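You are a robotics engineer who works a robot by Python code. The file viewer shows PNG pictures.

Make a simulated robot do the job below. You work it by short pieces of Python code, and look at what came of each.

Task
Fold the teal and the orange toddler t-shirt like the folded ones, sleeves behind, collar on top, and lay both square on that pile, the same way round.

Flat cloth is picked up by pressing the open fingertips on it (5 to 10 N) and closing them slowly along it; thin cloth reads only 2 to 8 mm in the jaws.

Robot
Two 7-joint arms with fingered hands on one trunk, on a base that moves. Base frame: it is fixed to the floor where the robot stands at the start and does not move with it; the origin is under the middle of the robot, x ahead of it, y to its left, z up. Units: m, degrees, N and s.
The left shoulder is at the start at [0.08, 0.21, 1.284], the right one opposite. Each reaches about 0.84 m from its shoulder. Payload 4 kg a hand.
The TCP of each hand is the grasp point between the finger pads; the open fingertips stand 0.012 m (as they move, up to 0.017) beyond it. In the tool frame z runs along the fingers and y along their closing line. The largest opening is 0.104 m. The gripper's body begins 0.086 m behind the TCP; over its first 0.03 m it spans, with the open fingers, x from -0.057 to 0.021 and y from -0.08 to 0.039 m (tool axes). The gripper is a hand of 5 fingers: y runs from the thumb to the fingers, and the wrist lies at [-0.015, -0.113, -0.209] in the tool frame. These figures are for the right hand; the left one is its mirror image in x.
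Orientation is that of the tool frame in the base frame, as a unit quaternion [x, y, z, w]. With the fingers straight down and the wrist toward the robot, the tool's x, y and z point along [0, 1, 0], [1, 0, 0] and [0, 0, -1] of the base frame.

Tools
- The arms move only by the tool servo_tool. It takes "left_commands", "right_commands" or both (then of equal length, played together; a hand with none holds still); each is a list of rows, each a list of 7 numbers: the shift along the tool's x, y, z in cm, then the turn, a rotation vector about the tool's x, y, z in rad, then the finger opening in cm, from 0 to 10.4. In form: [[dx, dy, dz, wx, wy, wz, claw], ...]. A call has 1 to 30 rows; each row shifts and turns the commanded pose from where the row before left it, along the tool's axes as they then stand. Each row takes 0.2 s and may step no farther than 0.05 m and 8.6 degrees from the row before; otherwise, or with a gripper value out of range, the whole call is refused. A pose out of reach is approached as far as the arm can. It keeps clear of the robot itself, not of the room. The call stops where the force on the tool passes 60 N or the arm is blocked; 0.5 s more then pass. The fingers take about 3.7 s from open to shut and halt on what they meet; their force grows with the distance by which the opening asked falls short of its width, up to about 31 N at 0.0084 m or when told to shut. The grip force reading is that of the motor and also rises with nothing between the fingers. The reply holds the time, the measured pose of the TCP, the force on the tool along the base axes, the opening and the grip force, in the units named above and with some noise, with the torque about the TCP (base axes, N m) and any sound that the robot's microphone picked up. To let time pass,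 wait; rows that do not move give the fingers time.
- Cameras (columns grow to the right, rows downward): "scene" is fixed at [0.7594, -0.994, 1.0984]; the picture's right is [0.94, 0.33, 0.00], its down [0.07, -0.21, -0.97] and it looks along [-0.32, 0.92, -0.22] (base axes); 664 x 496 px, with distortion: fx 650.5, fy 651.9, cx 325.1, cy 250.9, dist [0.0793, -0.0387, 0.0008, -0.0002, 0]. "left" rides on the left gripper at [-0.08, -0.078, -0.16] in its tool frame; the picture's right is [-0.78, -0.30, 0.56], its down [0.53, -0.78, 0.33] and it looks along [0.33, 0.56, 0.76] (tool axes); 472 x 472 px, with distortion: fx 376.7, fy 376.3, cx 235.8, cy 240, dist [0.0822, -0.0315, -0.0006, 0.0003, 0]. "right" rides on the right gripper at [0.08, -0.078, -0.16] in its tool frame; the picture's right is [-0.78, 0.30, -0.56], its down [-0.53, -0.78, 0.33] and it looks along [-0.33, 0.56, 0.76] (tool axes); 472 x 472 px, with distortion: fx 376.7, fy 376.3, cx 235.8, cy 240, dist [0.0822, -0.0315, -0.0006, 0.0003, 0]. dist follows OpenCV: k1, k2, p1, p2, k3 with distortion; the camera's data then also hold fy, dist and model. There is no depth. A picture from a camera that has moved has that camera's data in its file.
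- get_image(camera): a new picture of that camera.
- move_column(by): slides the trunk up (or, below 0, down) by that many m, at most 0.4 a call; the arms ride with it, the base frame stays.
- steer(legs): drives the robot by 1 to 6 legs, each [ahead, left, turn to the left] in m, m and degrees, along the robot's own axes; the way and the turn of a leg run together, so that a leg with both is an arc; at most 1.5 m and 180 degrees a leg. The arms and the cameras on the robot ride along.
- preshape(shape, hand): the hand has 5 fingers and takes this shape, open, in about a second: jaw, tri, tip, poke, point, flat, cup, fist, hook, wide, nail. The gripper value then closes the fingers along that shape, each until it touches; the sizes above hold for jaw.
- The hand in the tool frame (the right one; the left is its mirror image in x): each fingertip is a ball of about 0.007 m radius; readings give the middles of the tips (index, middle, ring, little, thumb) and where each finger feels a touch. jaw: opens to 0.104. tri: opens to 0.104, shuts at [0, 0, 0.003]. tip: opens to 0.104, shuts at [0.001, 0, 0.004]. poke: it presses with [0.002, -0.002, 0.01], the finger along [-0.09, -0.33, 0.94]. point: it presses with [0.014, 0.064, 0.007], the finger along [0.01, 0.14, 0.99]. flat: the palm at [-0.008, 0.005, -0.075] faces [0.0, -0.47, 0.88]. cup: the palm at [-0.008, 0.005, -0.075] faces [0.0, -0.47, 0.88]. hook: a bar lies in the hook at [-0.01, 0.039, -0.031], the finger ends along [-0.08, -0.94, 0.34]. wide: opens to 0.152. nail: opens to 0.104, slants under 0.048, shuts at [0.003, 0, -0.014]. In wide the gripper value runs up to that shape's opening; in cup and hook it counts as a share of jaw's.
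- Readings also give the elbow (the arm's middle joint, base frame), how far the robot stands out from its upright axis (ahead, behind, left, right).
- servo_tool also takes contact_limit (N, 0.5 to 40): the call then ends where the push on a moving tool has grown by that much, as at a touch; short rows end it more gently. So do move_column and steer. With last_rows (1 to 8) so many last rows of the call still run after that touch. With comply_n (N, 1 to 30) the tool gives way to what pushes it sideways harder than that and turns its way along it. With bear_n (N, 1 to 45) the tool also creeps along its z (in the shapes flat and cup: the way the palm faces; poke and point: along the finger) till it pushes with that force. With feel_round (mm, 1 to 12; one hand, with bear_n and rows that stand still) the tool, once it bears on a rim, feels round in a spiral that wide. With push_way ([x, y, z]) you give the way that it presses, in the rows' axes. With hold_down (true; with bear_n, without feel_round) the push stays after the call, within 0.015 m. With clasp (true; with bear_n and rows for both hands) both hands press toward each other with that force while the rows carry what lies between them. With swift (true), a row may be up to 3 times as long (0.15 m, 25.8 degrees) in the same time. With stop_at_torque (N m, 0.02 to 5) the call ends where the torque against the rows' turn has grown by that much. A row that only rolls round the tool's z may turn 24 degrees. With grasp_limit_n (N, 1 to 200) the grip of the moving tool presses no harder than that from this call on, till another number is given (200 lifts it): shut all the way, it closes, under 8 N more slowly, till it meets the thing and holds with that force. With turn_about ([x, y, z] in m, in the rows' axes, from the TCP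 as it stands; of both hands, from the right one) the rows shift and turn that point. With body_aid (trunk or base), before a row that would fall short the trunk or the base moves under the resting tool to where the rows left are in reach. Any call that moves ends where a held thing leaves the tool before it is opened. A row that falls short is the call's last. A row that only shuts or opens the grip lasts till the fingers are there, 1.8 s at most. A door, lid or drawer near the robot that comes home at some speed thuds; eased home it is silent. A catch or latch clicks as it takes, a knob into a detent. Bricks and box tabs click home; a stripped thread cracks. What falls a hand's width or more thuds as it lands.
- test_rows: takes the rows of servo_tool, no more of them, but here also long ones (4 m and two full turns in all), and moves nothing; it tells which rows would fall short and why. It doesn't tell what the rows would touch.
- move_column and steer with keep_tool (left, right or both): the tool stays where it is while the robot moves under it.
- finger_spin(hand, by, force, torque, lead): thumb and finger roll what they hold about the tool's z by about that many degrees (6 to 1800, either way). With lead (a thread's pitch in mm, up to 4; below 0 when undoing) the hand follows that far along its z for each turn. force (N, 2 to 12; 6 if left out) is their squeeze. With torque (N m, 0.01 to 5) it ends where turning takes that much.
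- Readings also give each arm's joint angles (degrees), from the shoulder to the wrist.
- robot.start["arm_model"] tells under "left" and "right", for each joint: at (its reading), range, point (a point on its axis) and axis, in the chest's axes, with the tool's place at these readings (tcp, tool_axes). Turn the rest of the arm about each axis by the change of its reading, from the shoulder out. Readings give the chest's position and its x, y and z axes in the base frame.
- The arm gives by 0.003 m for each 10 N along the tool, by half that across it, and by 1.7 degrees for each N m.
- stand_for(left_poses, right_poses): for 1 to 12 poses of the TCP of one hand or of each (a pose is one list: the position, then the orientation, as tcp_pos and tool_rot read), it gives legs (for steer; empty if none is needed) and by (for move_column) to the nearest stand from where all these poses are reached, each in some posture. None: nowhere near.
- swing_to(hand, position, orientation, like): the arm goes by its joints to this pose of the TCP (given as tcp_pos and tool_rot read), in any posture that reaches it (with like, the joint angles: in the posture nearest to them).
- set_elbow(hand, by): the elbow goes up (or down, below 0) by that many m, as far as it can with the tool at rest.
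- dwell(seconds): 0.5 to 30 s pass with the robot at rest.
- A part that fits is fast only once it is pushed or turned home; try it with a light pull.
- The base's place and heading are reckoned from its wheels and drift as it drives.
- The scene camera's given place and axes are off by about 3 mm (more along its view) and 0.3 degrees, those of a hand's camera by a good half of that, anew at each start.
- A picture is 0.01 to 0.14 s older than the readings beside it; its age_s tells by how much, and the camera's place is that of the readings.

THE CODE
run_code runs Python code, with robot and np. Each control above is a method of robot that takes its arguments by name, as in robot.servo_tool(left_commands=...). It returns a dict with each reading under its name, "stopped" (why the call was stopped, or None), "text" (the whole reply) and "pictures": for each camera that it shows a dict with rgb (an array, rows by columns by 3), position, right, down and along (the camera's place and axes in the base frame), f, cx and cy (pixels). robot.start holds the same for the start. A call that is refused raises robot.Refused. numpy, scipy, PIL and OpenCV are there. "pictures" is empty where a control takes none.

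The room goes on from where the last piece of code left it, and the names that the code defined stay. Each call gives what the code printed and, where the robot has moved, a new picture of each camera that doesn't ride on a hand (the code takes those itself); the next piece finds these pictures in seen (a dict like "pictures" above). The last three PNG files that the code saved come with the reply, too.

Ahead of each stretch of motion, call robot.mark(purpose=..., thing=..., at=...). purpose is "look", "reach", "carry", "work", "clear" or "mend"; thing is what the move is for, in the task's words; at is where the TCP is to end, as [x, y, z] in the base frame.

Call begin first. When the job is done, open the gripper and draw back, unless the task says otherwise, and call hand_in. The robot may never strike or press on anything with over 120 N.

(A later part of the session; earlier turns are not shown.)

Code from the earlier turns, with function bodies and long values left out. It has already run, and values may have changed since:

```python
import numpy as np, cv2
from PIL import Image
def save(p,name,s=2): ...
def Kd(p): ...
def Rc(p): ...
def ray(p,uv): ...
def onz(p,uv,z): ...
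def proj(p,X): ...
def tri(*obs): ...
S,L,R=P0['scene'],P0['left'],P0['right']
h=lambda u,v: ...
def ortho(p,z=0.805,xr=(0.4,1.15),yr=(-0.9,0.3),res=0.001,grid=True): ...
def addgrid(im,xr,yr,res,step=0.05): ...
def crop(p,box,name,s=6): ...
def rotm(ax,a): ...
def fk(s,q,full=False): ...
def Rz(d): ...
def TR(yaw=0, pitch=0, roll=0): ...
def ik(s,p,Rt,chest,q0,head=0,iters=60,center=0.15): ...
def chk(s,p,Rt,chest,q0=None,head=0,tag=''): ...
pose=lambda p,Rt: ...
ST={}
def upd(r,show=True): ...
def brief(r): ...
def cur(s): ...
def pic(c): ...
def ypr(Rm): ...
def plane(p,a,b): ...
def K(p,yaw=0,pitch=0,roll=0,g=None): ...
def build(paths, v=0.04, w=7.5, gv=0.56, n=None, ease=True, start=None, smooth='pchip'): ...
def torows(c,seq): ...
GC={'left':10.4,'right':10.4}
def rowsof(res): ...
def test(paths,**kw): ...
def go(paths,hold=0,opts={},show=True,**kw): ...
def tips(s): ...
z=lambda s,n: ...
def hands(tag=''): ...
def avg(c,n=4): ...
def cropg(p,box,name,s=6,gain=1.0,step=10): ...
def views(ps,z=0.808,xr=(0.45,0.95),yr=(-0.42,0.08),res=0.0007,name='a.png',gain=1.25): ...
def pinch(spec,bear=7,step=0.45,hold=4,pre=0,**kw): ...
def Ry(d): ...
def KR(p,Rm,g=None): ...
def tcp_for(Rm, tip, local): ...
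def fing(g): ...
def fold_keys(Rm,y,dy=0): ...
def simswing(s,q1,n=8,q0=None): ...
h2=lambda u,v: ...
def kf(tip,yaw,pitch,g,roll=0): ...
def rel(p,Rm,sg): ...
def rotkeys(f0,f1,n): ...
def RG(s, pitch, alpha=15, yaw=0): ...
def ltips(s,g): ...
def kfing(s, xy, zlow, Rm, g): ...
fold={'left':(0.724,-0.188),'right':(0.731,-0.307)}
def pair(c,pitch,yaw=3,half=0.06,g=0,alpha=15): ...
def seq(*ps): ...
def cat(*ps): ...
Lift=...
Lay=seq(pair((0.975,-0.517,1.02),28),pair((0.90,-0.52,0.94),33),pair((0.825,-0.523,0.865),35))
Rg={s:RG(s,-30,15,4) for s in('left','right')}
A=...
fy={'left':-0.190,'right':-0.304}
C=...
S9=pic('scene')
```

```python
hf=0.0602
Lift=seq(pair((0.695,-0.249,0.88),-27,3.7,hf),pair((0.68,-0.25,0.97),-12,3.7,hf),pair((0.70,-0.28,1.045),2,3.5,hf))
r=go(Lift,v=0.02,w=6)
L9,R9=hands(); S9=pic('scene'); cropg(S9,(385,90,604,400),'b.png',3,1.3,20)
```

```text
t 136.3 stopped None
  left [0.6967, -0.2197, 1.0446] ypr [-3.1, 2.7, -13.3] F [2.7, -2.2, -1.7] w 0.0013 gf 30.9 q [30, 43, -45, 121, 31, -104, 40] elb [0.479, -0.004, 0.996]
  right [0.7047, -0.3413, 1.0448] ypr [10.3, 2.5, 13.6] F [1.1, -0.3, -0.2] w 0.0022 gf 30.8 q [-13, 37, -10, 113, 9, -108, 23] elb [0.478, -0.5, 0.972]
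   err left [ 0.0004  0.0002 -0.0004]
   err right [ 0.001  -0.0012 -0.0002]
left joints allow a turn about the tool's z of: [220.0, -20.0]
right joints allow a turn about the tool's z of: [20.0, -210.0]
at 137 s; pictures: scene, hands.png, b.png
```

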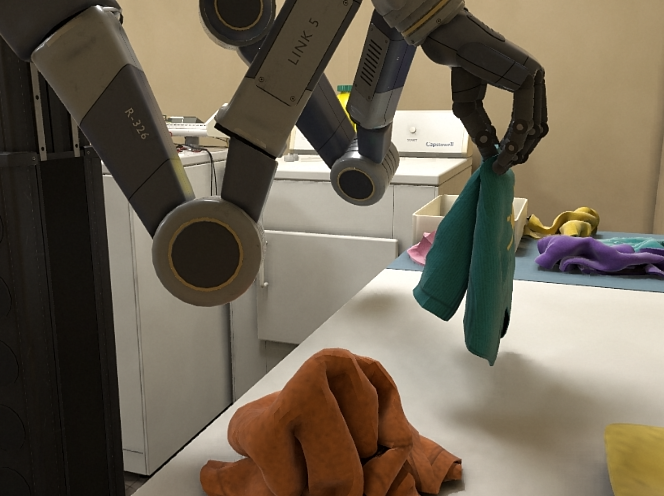

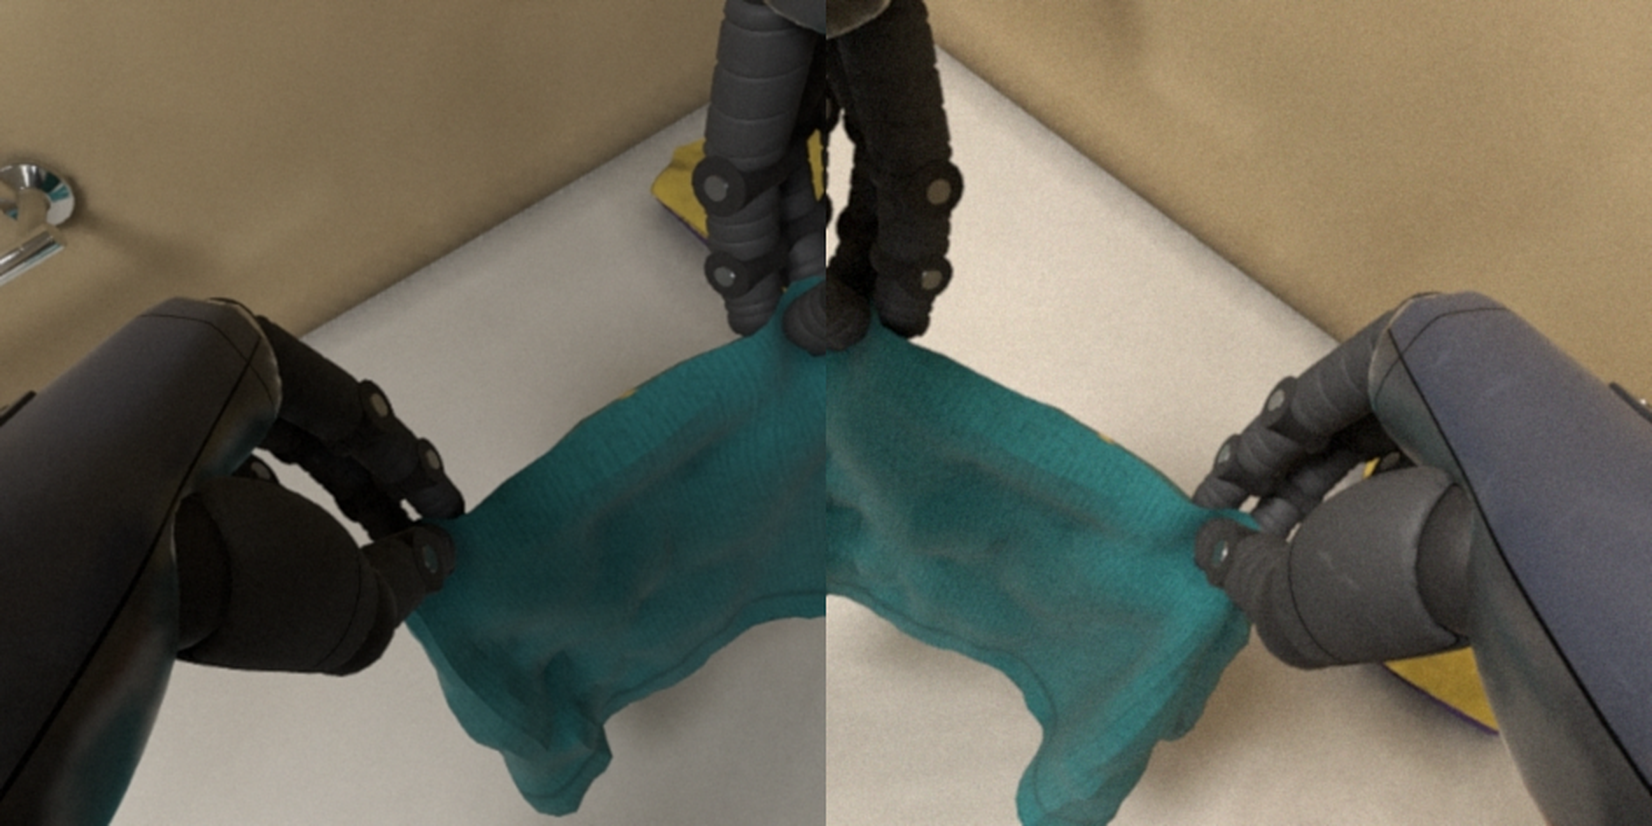

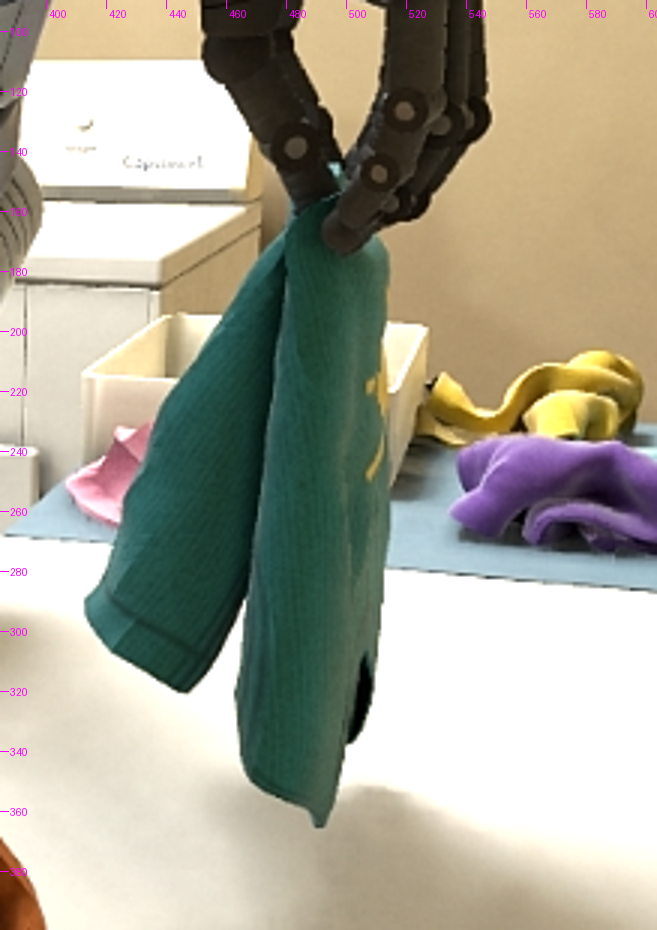

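```python
M=seq(pair((0.76,-0.35,1.062),42,3,0.0625,alpha=18))
r=go(M,v=0.02,w=5)
L9,R9=hands(); S9=pic('scene'); cropg(S9,(425,70,664,400),'b.png',3,1.3,20)
```

```text
t 140.1 stopped None
  left [0.7561, -0.2877, 1.0625] ypr [-7.5, 42.4, -9.1] F [0.8, -1.9, 0.0] w 0.0011 gf 30.3 q [34, 20, -66, 121, -13, -55, 35] elb [0.385, -0.046, 0.94]
  right [0.7631, -0.413, 1.0621] ypr [13.2, 42.6, 9.2] F [-0.6, 0.7, -0.2] w 0.002 gf 31.5 q [0, 9, -6, 122, 19, -52, -6] elb [0.344, -0.536, 0.925]
   err left [-0.0006 -0.0001  0.0005]
   err right [-0.0002 -0.0006  0.0001]
left joints allow a turn about the tool's z of: [230.0, -220.0]
right joints allow a turn about the tool's z of: [240.0, -250.0]
at 143 s; pictures: scene, hands.png, b.png
```

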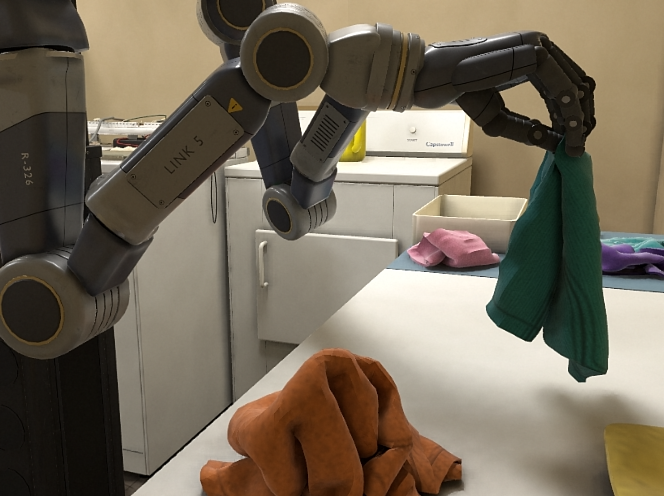

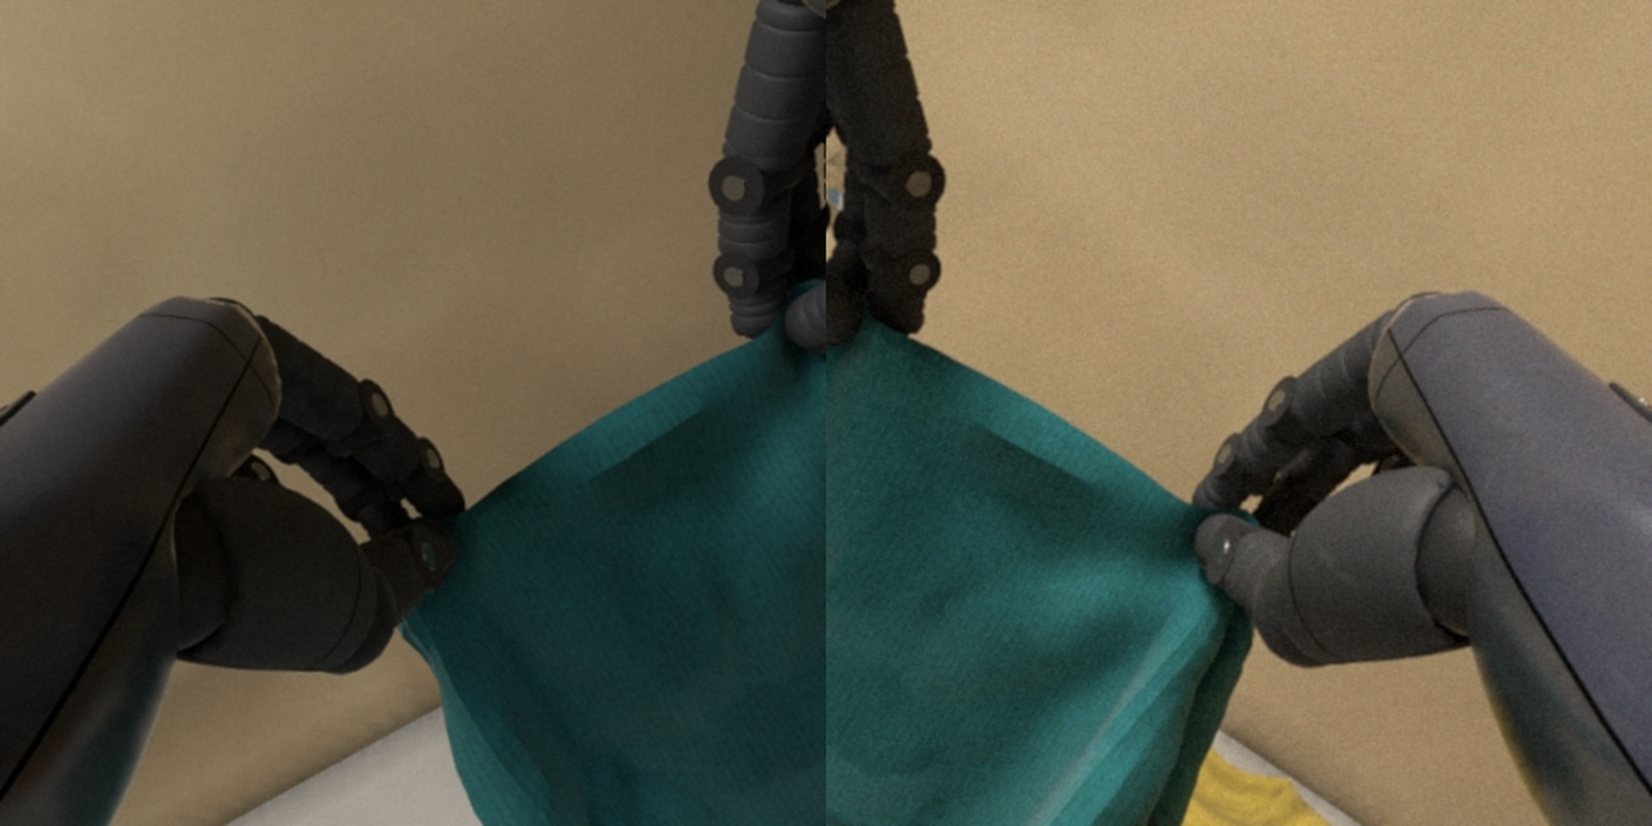

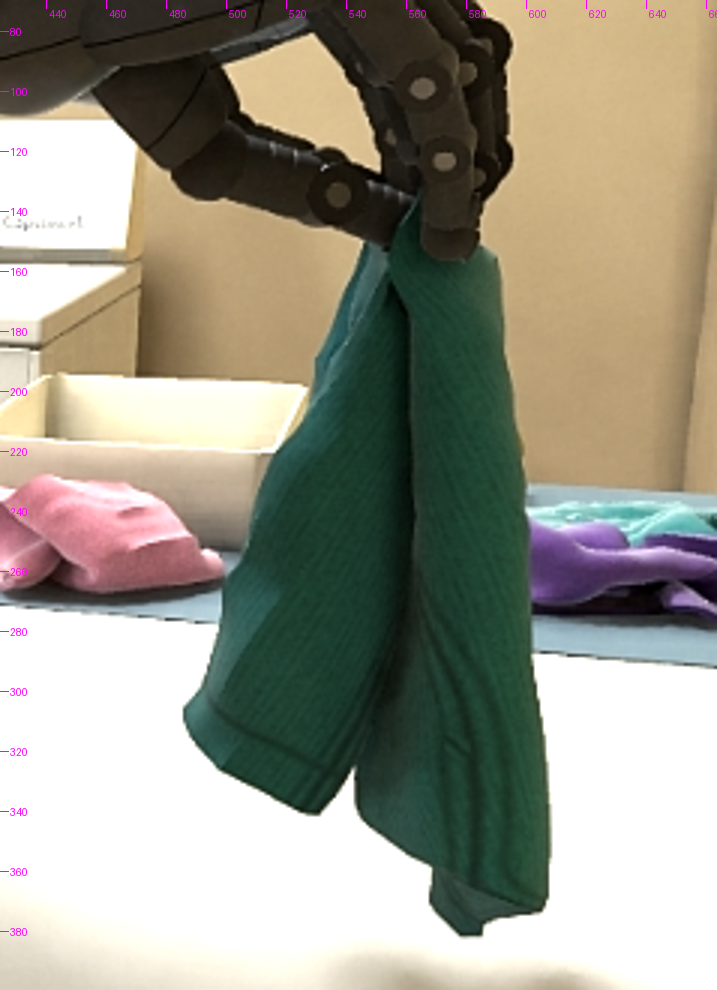

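```python
hf=0.0625
def pp(x,zz,pitch,a=17): return pair((x,-0.519+(x-0.908)*np.tan(np.radians(3)),zz),pitch,3,hf,alpha=a)
M=seq(pair((0.90,-0.46,1.072),38,3,hf,alpha=17),pp(1.005,1.055,34),pp(1.005,1.012,33),pp(0.972,0.985,30),pp(0.905,0.945,22))
t=test(M,v=0.025)
if 'every row is in reach' in t['text']:
    r=go(M,v=0.02,w=5)
    L9,R9=hands()
```

```text
20 rows: every row is in reach
left fingertips at the last pose, as now bent (base frame): [[0.913, -0.466, 0.947], [0.915, -0.449, 0.943], [0.91, -0.431, 0.94], [0.91, -0.413, 0.95], [0.902, -0.458, 0.945]]
right fingertips at the last pose, as now bent (base frame): [[0.92, -0.572, 0.947], [0.921, -0.591, 0.944], [0.919, -0.607, 0.942], [0.921, -0.625, 0.95], [0.908, -0.581, 0.945]]
t 153.6 stopped None
  left [0.9025, -0.4573, 0.9452] ypr [-5.1, 22.9, -12.1] F [1.3, -0.7, -2.2] w 0.0011 gf 31.3 q [-11, 53, -49, 58, -4, -50, 61] elb [0.547, -0.144, 1.032]
  right [0.9092, -0.5818, 0.946] ypr [11.1, 22.7, 11.9] F [0.6, -1.3, 0.0] w 0.0019 gf 30.7 q [18, 37, 0, 72, 40, -62, -31] elb [0.474, -0.586, 0.974]
   err left [ 0.0008 -0.0006  0.0002]
   err right [ 0.0009 -0.0002  0.001 ]
left joints allow a turn about the tool's z of: [40.0, -70.0]
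right joints allow a turn about the tool's z of: [160.0, -80.0]
at 154 s; pictures: scene, hands.png
```

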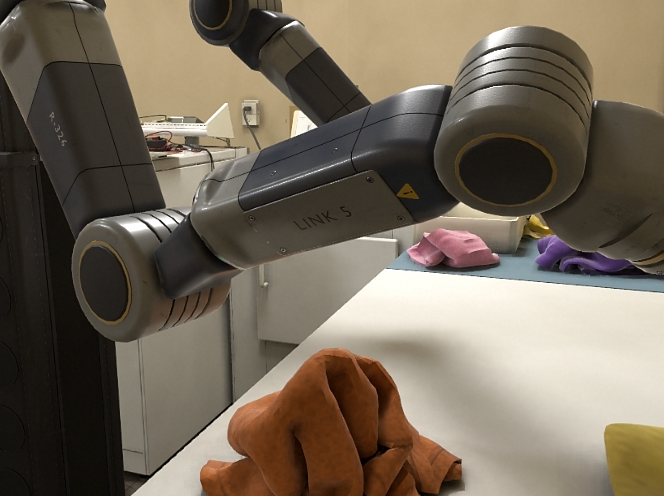

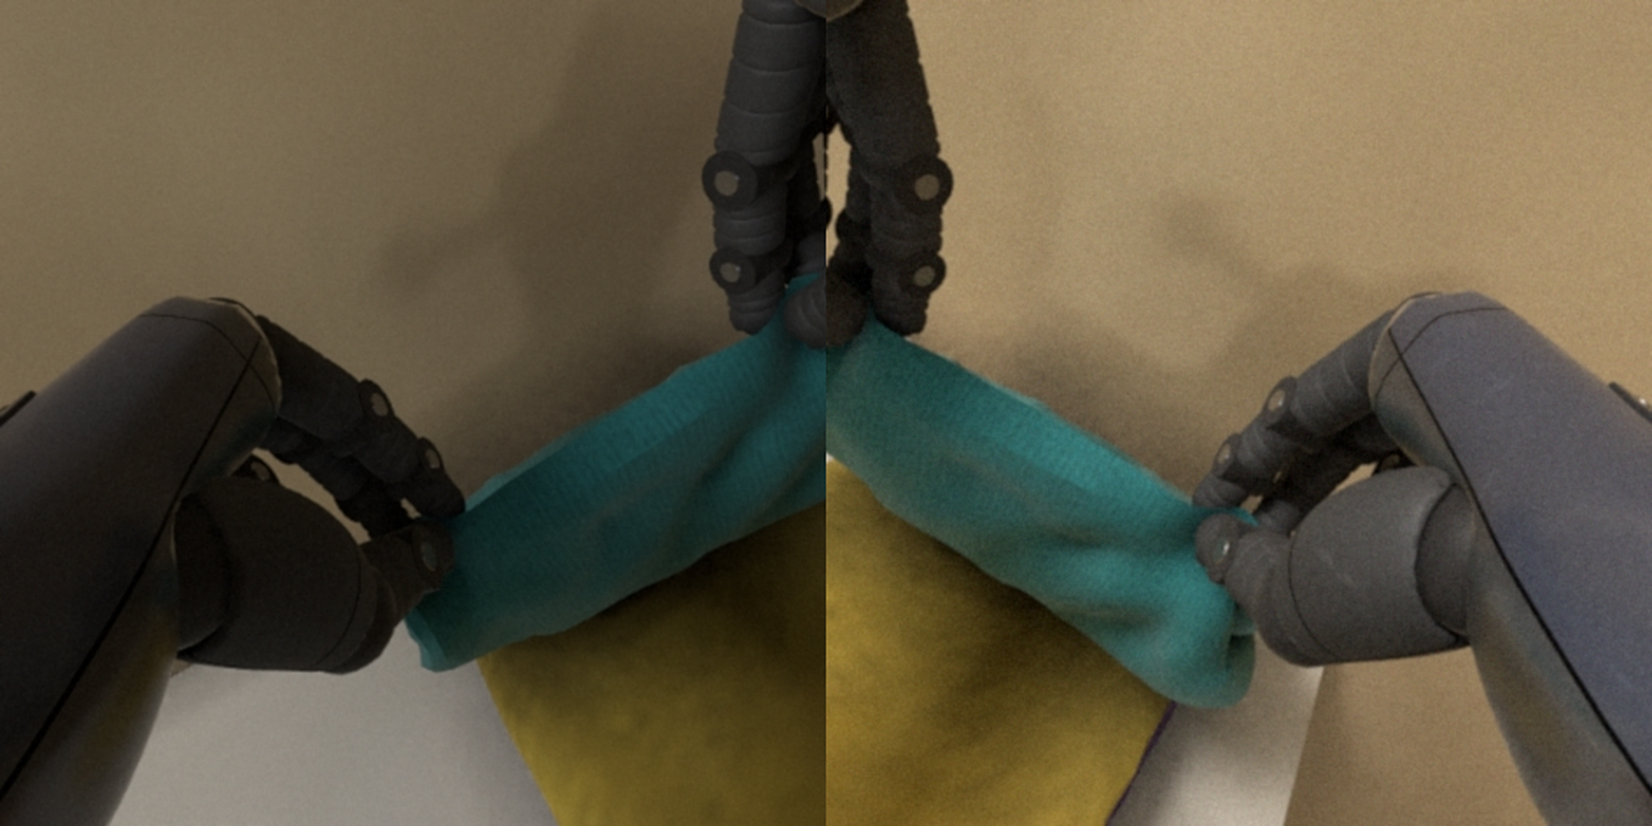

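```python
views([L9,R9],0.832,xr=(0.78,1.08),yr=(-0.68,-0.36),res=0.0005,gain=1.5)
print(onz(pic('scene'),h(1212,852),0.834))
```

```text
[ 0.81428987 -0.44000807  0.834     ]
at 154 s; pictures: a.png
```

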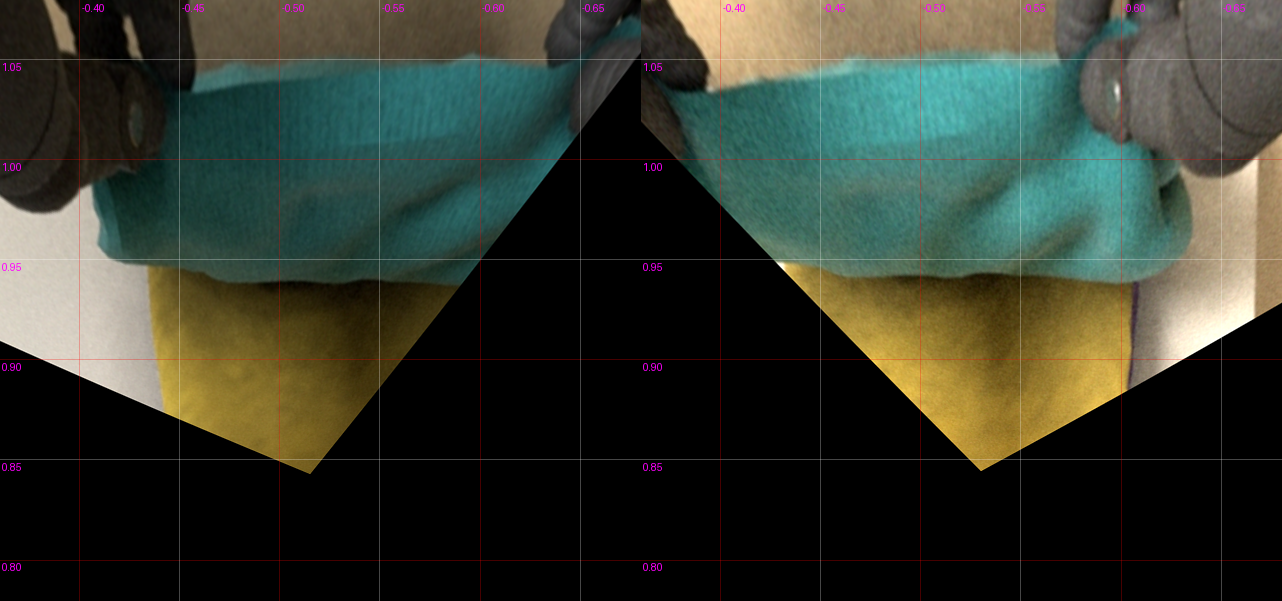

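```python
def pp(x,zz,pitch,a=17,y0=-0.521): return pair((x,y0+(x-0.908)*np.tan(np.radians(3)),zz),pitch,3,hf,alpha=a)
M=seq(pp(0.858,0.90,27),pp(0.822,0.866,30))
t=test(M,v=0.015)
if 'every row is in reach' in t['text']:
    r=go(M,v=0.015,w=5)
    L9,R9=hands(); views([L9,R9],0.855,xr=(0.76,1.08),yr=(-0.68,-0.36),res=0.0005,gain=1.5)
```

```text
10 rows: every row is in reach
left fingertips at the last pose, as now bent (base frame): [[0.829, -0.473, 0.868], [0.832, -0.455, 0.865], [0.827, -0.437, 0.862], [0.825, -0.419, 0.871], [0.818, -0.464, 0.866]]
right fingertips at the last pose, as now bent (base frame): [[0.836, -0.579, 0.869], [0.837, -0.597, 0.865], [0.836, -0.613, 0.863], [0.837, -0.631, 0.871], [0.825, -0.587, 0.866]]
t 156.5 stopped None
  left [0.8187, -0.4627, 0.8656] ypr [-5.6, 30.5, -11.0] F [1.9, -2.0, 0.6] w 0.0011 gf 31.5 q [-10, 34, -55, 68, -34, -48, 80] elb [0.476, -0.125, 0.969]
  right [0.8248, -0.5876, 0.8661] ypr [12.0, 30.6, 10.9] F [0.4, -0.5, 1.4] w 0.0019 gf 31.1 q [22, 15, 3, 82, 56, -54, -53] elb [0.37, -0.555, 0.929]
   err left [-0.      0.0004 -0.0004]
   err right [-0.0005  0.0003  0.0001]
left joints allow a turn about the tool's z of: [170.0, -120.0]
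right joints allow a turn about the tool's z of: [220.0, -150.0]
at 158 s; pictures: scene, hands.png, a.png
```

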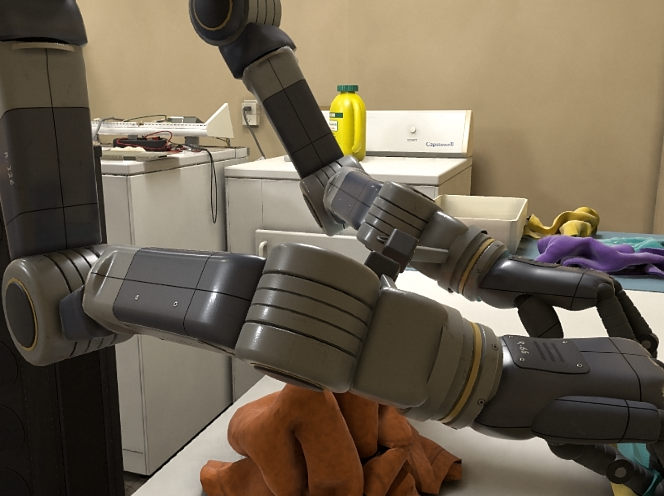

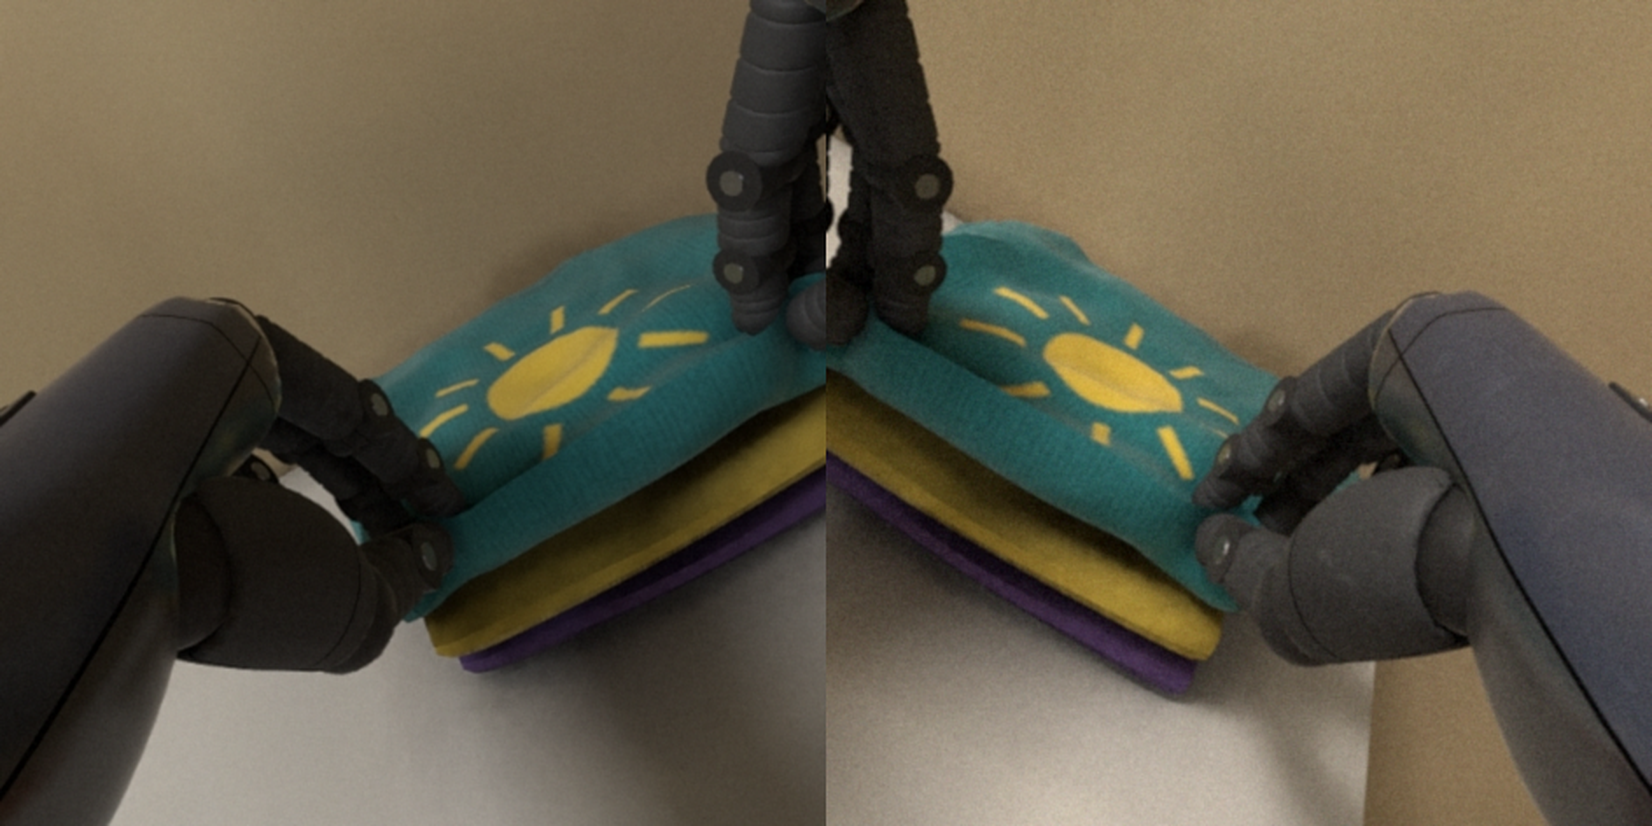

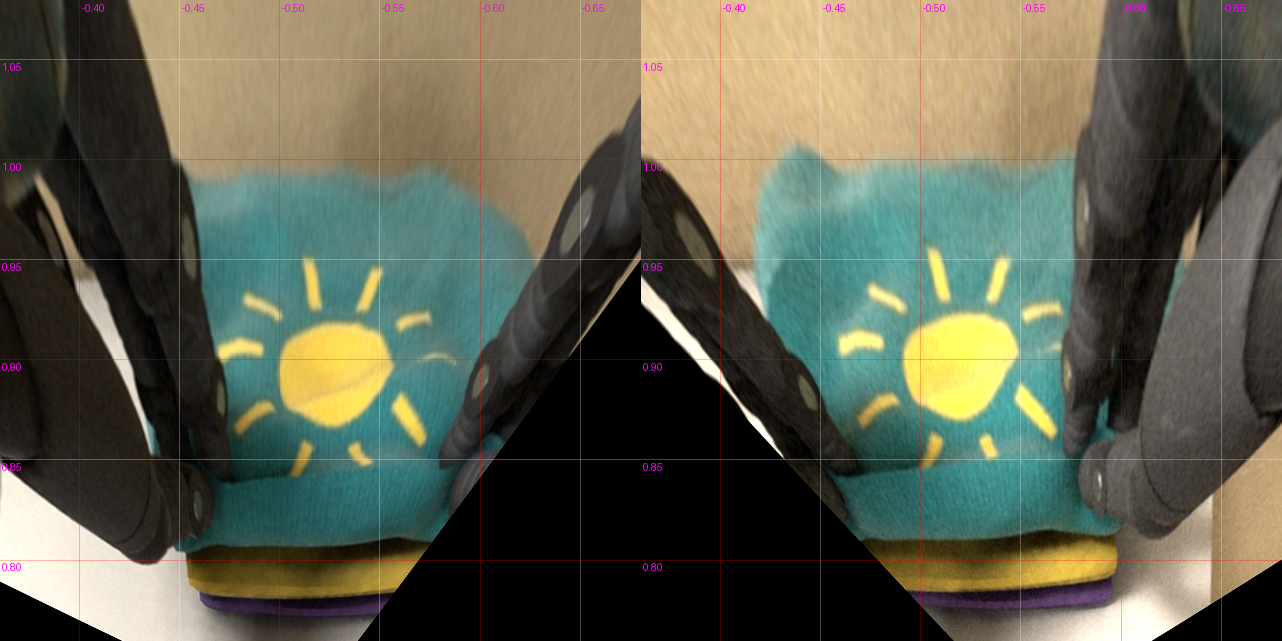

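```python
r=go(seq(pp(0.813,0.859,32)),v=0.006,show=False)
robot.mark(purpose='clear',thing='teal t-shirt on the pile',at=[0.78,-0.52,1.0])
def ppg(x,zz,pitch,g,half=hf,a=17,y0=-0.521): return pair((x,y0+(x-0.908)*np.tan(np.radians(3)),zz),pitch,3,half,g,alpha=a)
M=seq(ppg(0.807,0.860,28,1.5),ppg(0.794,0.862,14,2.2),ppg(0.776,0.866,6,2.4),ppg(0.77,0.92,2,3.4,0.07),ppg(0.80,1.0,-8,5,0.10))
t=test(M,v=0.025,gv=0.5)
if 'every row is in reach' in t['text']:
    r=go(M,v=0.025,gv=0.5,w=7)
    L9,R9=hands(); views([L9,R9],0.858,xr=(0.76,1.08),yr=(-0.68,-0.36),res=0.0005,gain=1.4)
```

```text
14 rows: every row is in reach
left fingertips at the last pose, as now bent (base frame): [[0.804, -0.437, 0.995], [0.805, -0.42, 0.99], [0.798, -0.402, 0.991], [0.803, -0.383, 0.998], [0.794, -0.428, 1.0]]
right fingertips at the last pose, as now bent (base frame): [[0.815, -0.618, 0.995], [0.814, -0.636, 0.992], [0.811, -0.652, 0.992], [0.817, -0.67, 0.998], [0.804, -0.626, 1.0]]
t 163.2 stopped None
  left [0.795, -0.4274, 0.9997] ypr [-4.3, -6.8, -16.1] F [0.0, -1.2, -0.7] w 0.0481 gf 0.0 q [-9, 57, -38, 74, 24, -88, 51] elb [0.561, -0.14, 1.049]
  right [0.8048, -0.6265, 0.999] ypr [10.5, -6.9, 16.3] F [0.7, -0.4, 0.2] w 0.0479 gf 0.0 q [24, 50, 0, 76, 29, -105, -15] elb [0.515, -0.623, 1.016]
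   err left [ 0.0002 -0.0006 -0.0003]
   err right [-0.0004  0.     -0.001 ]
left joints allow a turn about the tool's z of: [110.0, -80.0]
right joints allow a turn about the tool's z of: [130.0, -80.0]
at 163 s; pictures: scene, hands.png, a.png
```

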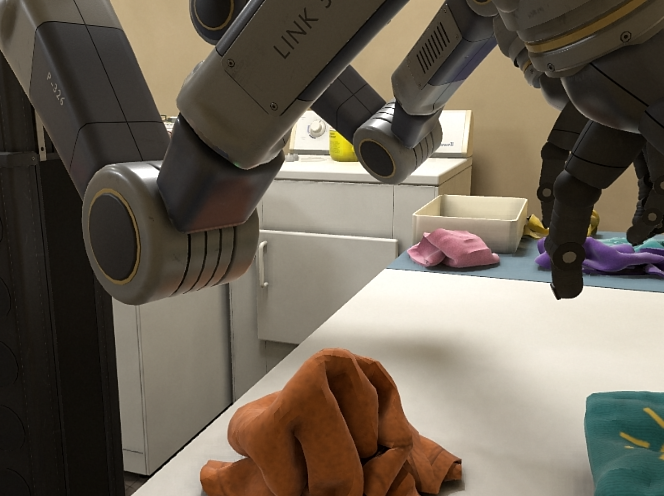

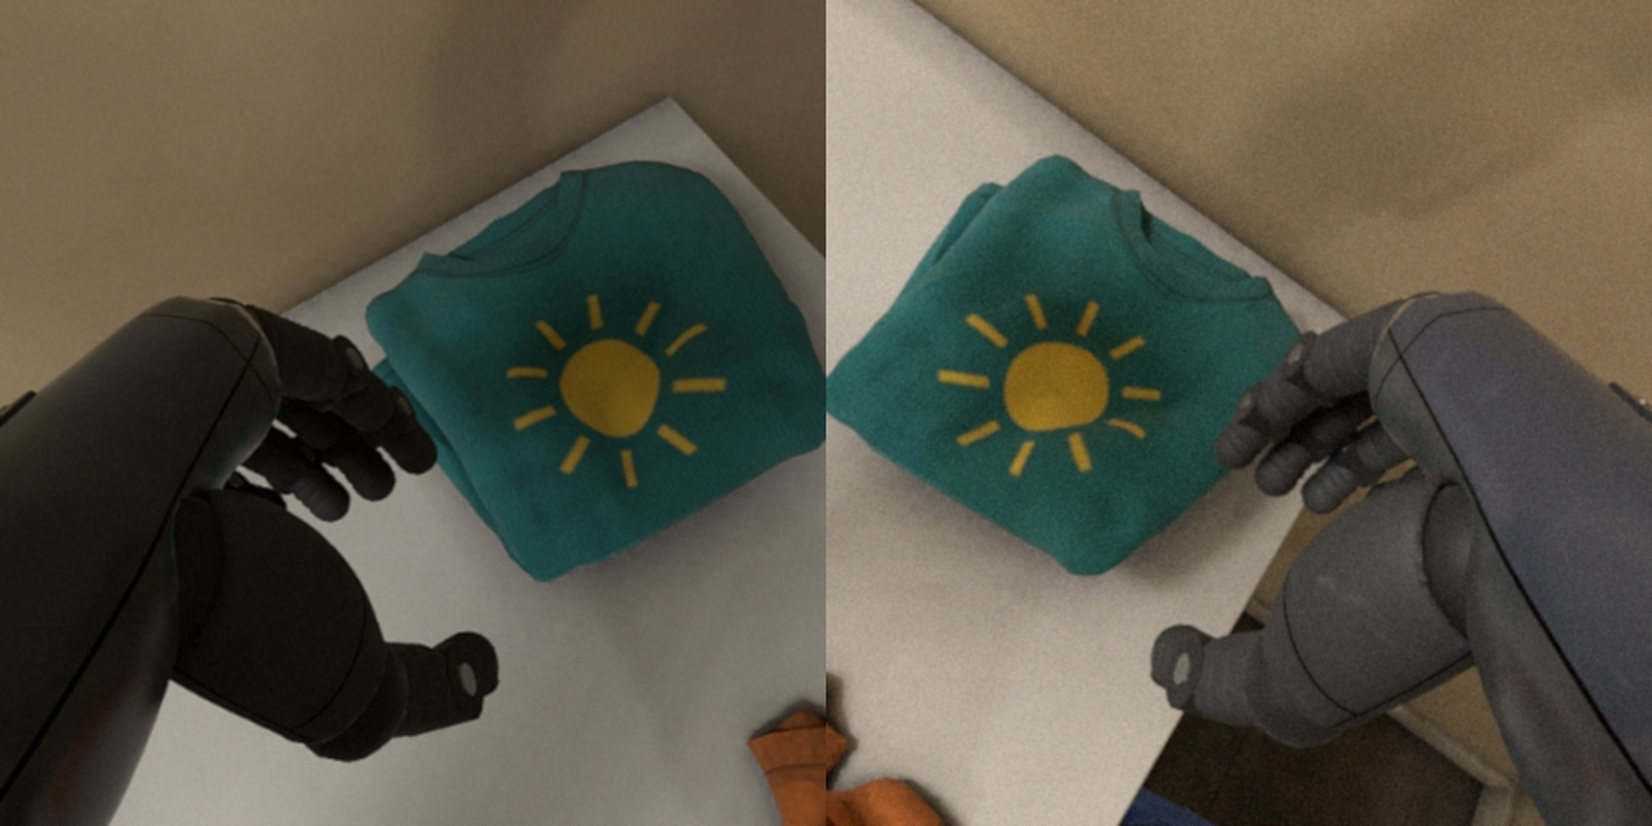

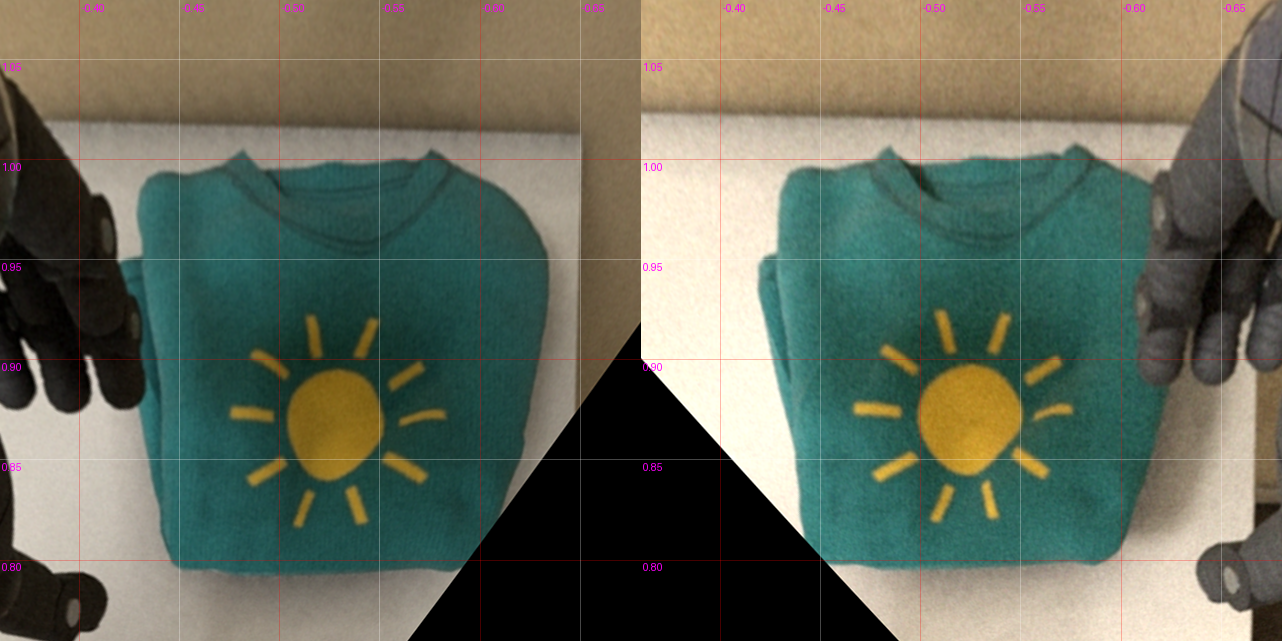

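```python
La,Ra=avg('left',6),avg('right',6)
def stereo(pa,pb,xr,yr,zs,res=0.001,win=15):
    sc=[]; ims=[]
    for zz in zs:
        A_=ortho(pa,zz,xr,yr,res,False).astype(np.float32); B_=ortho(pb,zz,xr,yr,res,False).astype(np.float32)
        a=np.log(A_+8); b=np.log(B_+8); bl=lambda x:cv2.GaussianBlur(x,(0,0),win/3)
        a=cv2.GaussianBlur(a,(0,0),0.8); b=cv2.GaussianBlur(b,(0,0),0.8)
        a-=bl(a); b-=bl(b)
        n=bl((a*b).sum(2))/np.sqrt(bl((a*a).sum(2))*bl((b*b).sum(2))+1e-9); sc.append(n); ims.append(A_)
    sc=np.array(sc); k=sc.argmax(0); return np.array(zs)[k],sc.max(0),np.take_along_axis(np.array(ims),k[None,:,:,None],0)[0].astype(np.uint8)
def showz(Z,Cf,im,xr,yr,res,lo,hi,name,thr=0.5,s=2):
    c=cv2.applyColorMap(np.clip((Z-lo)/(hi-lo)*255,0,255).astype(np.uint8),cv2.COLORMAP_JET)[:,:,::-1].copy(); c[Cf<thr]=60
    up=lambda x:cv2.resize(x,None,fx=s,fy=s,interpolation=cv2.INTER_NEAREST)
    Image.fromarray(np.hstack([addgrid(up(np.clip(im*1.5,0,255).astype(np.uint8)),xr,yr,res/s),addgrid(up(c),xr,yr,res/s)])).save(name)
xr,yr=(0.76,1.06),(-0.67,-0.38)
Z,Cf,im=stereo(La,Ra,xr,yr,np.arange(0.80,0.90,0.002)); showz(Z,Cf,im,xr,yr,0.001,0.80,0.90,'a.png')
for x in (0.82,0.87,0.92,0.96,0.99): print(x,[round(float(Z[int((xr[1]-x)*1000),int((yr[1]-y)*1000)]),3) for y in np.arange(-0.43,-0.635,-0.02)])
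im=np.hstack([np.clip(La['rgb']*1.9,0,255)[70:350,190:472],np.clip(Ra['rgb']*1.6,0,255)[70:350,0:282]]).astype(np.uint8); Image.fromarray(im).resize((1692,840),Image.BICUBIC).save('b.png')
```

```text
0.82 [0.852, 0.8, 0.8, 0.866, 0.864, 0.866, 0.868, 0.826, 0.8, 0.896, 0.84]
0.87 [0.852, 0.894, 0.876, 0.868, 0.87, 0.864, 0.862, 0.876, 0.872, 0.866, 0.884]
0.92 [0.844, 0.868, 0.872, 0.868, 0.868, 0.868, 0.868, 0.848, 0.868, 0.898, 0.878]
0.96 [0.862, 0.864, 0.868, 0.866, 0.862, 0.852, 0.874, 0.872, 0.866, 0.876, 0.856]
0.99 [0.86, 0.848, 0.866, 0.852, 0.876, 0.858, 0.876, 0.88, 0.852, 0.846, 0.842]
at 163 s; pictures: a.png, b.png
```

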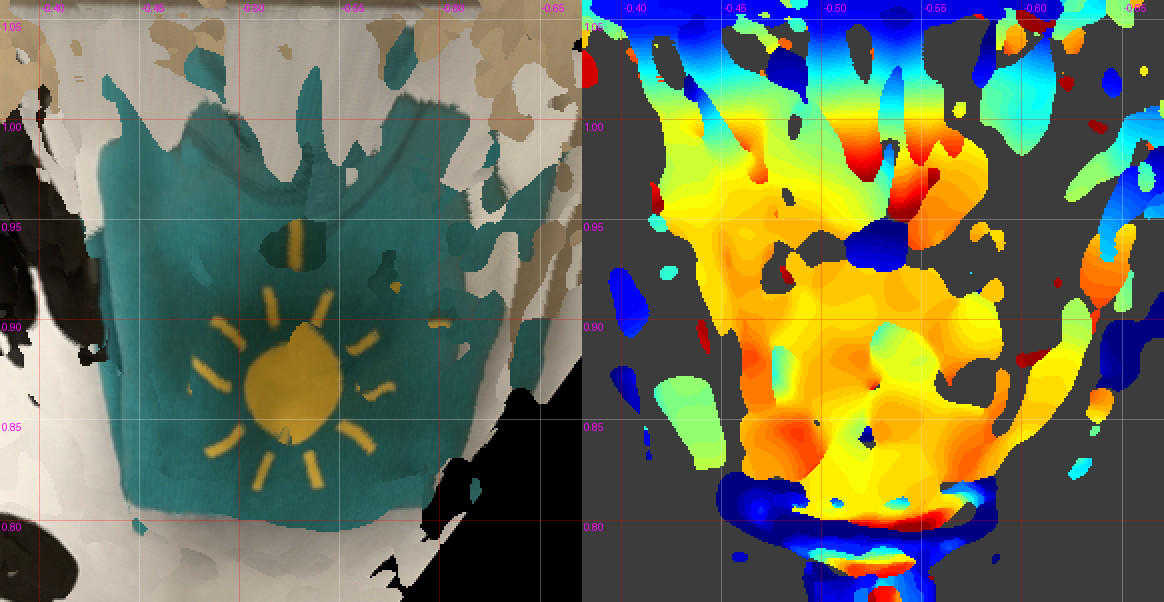

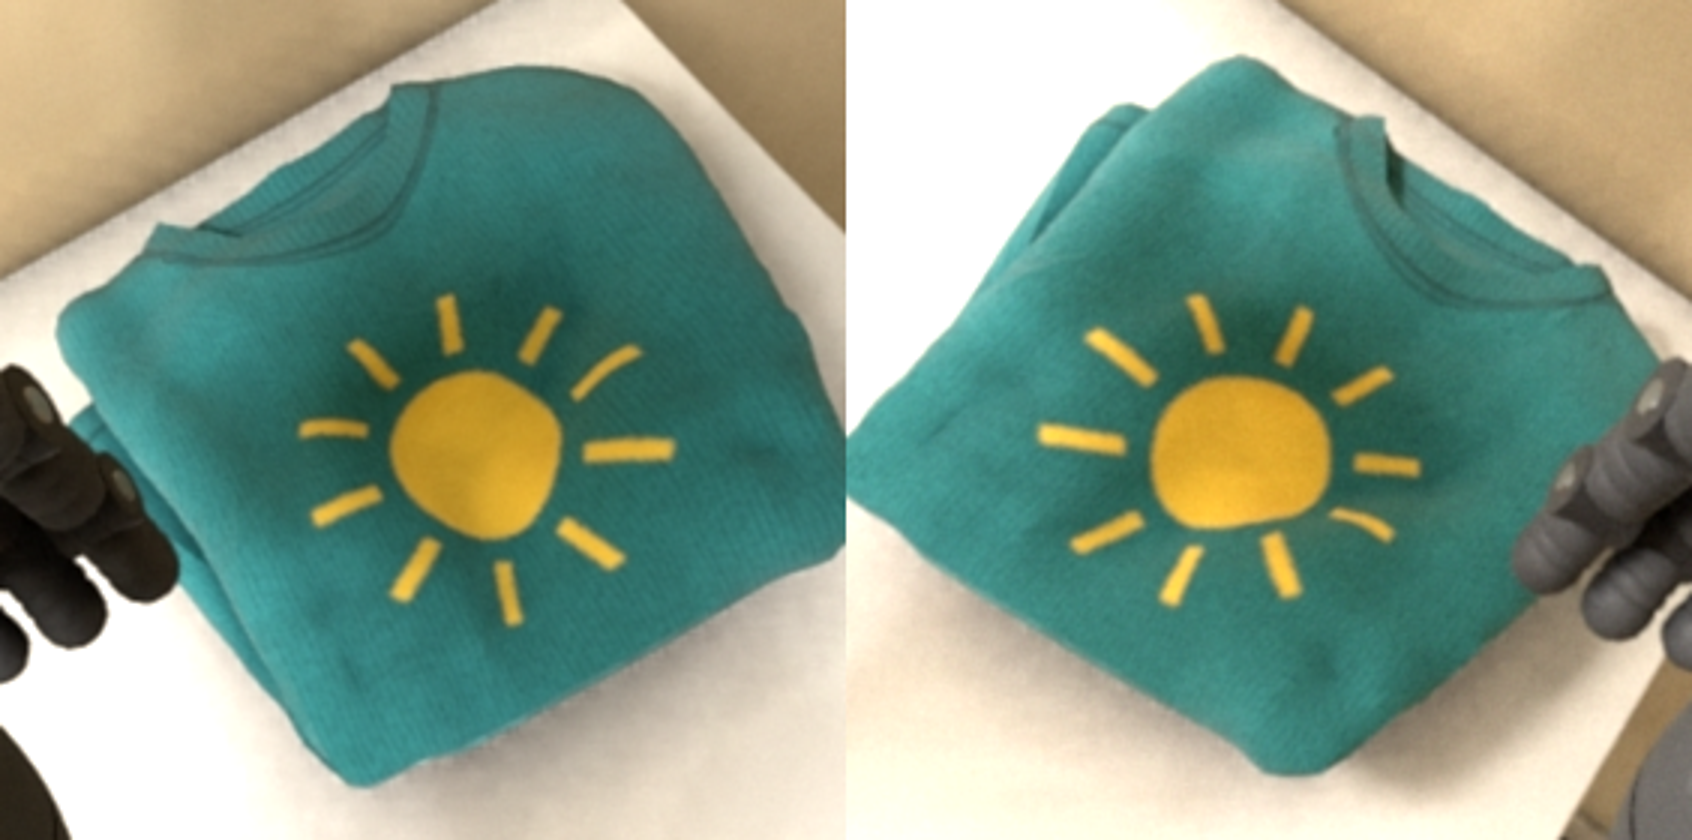

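```python
def campose(s,p,Rm):
    if s=='right': o=[0.08,-0.078,-0.16]; r_,d_,a_=[-0.78,0.30,-0.56],[-0.53,-0.78,0.33],[-0.33,0.56,0.76]
    else: o=[-0.08,-0.078,-0.16]; r_,d_,a_=[-0.78,-0.30,0.56],[0.53,-0.78,0.33],[0.33,0.56,0.76]
    q=dict(R); q.update(position=np.array(p)+Rm@np.array(o),right=Rm@np.array(r_),down=Rm@np.array(d_),along=Rm@np.array(a_)); return q
E=np.array([[0.81,-0.605,0.84],[0.9,-0.62,0.84],[0.99,-0.62,0.84]])
ch=np.array(ST['chest position'])
for p,ya,pi in [((0.88,-0.70,0.88),45,20),((0.90,-0.69,0.86),35,25),((0.90,-0.68,0.86),55,30),((0.88,-0.70,0.86),30,30)]:
    Rm=TR(ya,pi,0); c=campose('right',p,Rm); print(c['position'].round(2),proj(c,E).round().tolist()); chk('right',p,Rm,ch,ST['right_joint angles'])
for nm in ['R','R1','L7','L8','R7']: print(nm,proj(eval(nm),np.array([[0.7594,-0.994,1.0984],[0.7594,-0.994,0.8],[0.7594,-0.994,0.3]])).round().tolist())
```

```text
[ 0.73 -0.73  1.  ] [[-7.0, 210.0], [153.0, 229.0], [235.0, 225.0]]
 right [ 0.88 -0.7   0.88] q [ 35.  56.  -3.  29.  60. -78. -87.] err 0.000 marg 27 elb [ 0.51 -0.67  1.04] wr [ 0.76 -0.84  1.04]
[ 0.74 -0.7   0.97] [[-75.0, 232.0], [131.0, 231.0], [214.0, 215.0]]
 right [ 0.9  -0.69  0.86] q [ 32.  49.   2.  35.  61. -68. -85.] err 0.000 marg 33 elb [ 0.5  -0.65  1.01] wr [ 0.75 -0.81  1.  ]
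[ 0.75 -0.75  0.96] [[-10.0, 198.0], [164.0, 249.0], [251.0, 264.0]]
 right [ 0.9  -0.68  0.86] q [  35.   77.    8.    3.   62.  -76. -119.] err 0.190 marg 1 elb [ 0.56 -0.7   1.14] wr [ 0.8  -0.88  1.11]
[ 0.71 -0.7   0.96] [[-44.0, 222.0], [131.0, 221.0], [199.0, 207.0]]
 right [ 0.88 -0.7   0.86] q [ 34.  41.   3.  45.  64. -67. -84.] err 0.000 marg 43 elb [ 0.47 -0.64  0.99] wr [ 0.71 -0.81  0.98]
R [[676.0, 288.0], [468.0, 321.0], [303.0, 347.0]]
R1 [[689.0, 388.0], [428.0, 393.0], [255.0, 396.0]]
L7 [[-10000.0, -10000.0], [251.0, -146.0], [342.0, 49.0]]
L8 [[-10000.0, -10000.0], [2.0, 8.0], [189.0, 154.0]]
R7 [[-10000.0, -10000.0], [-10000.0, -10000.0], [-10000.0, -10000.0]]
at 163 s; pictures: none, as the robot has not moved
```

```python
robot.mark(purpose='mend',thing='teal t-shirt: spread right side',at=[0.89,-0.70,0.87])
F={'right':[K((0.86,-0.70,0.95),28,12,6,3),K((0.89,-0.705,0.875),38,24,0,2)]}
t=test(F,v=0.03)
if 'every row is in reach' in t['text']:
    r=go(F,v=0.025)
    Rb=avg('right',5); cropg(Rb,(0,90,330,370),'a.png',4,1.5,20)
```

```text
8 rows: every row is in reach
right fingertips at the last pose, as now bent (base frame): [[0.911, -0.682, 0.885], [0.921, -0.695, 0.885], [0.93, -0.708, 0.889], [0.938, -0.723, 0.901], [0.867, -0.723, 0.859]]
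t 166.1 stopped None
  left [0.795, -0.4273, 0.9996] ypr [-4.3, -6.8, -16.1] F [-0.1, -1.2, -0.6] w 0.0481 gf 0.1 q [-9, 57, -38, 74, 24, -88, 51] elb [0.56, -0.14, 1.049]
  right [0.8907, -0.7064, 0.8756] ypr [37.7, 24.0, -0.1] F [0.5, 0.5, 0.8] w 0.0192 gf 0.2 q [32, 52, 8, 35, 55, -74, -86] elb [0.507, -0.651, 1.023]
   err right [ 0.0007 -0.0014  0.0006]
right joints allow a turn about the tool's z of: [170.0, -20.0]
at 166 s; pictures: scene, a.png
```

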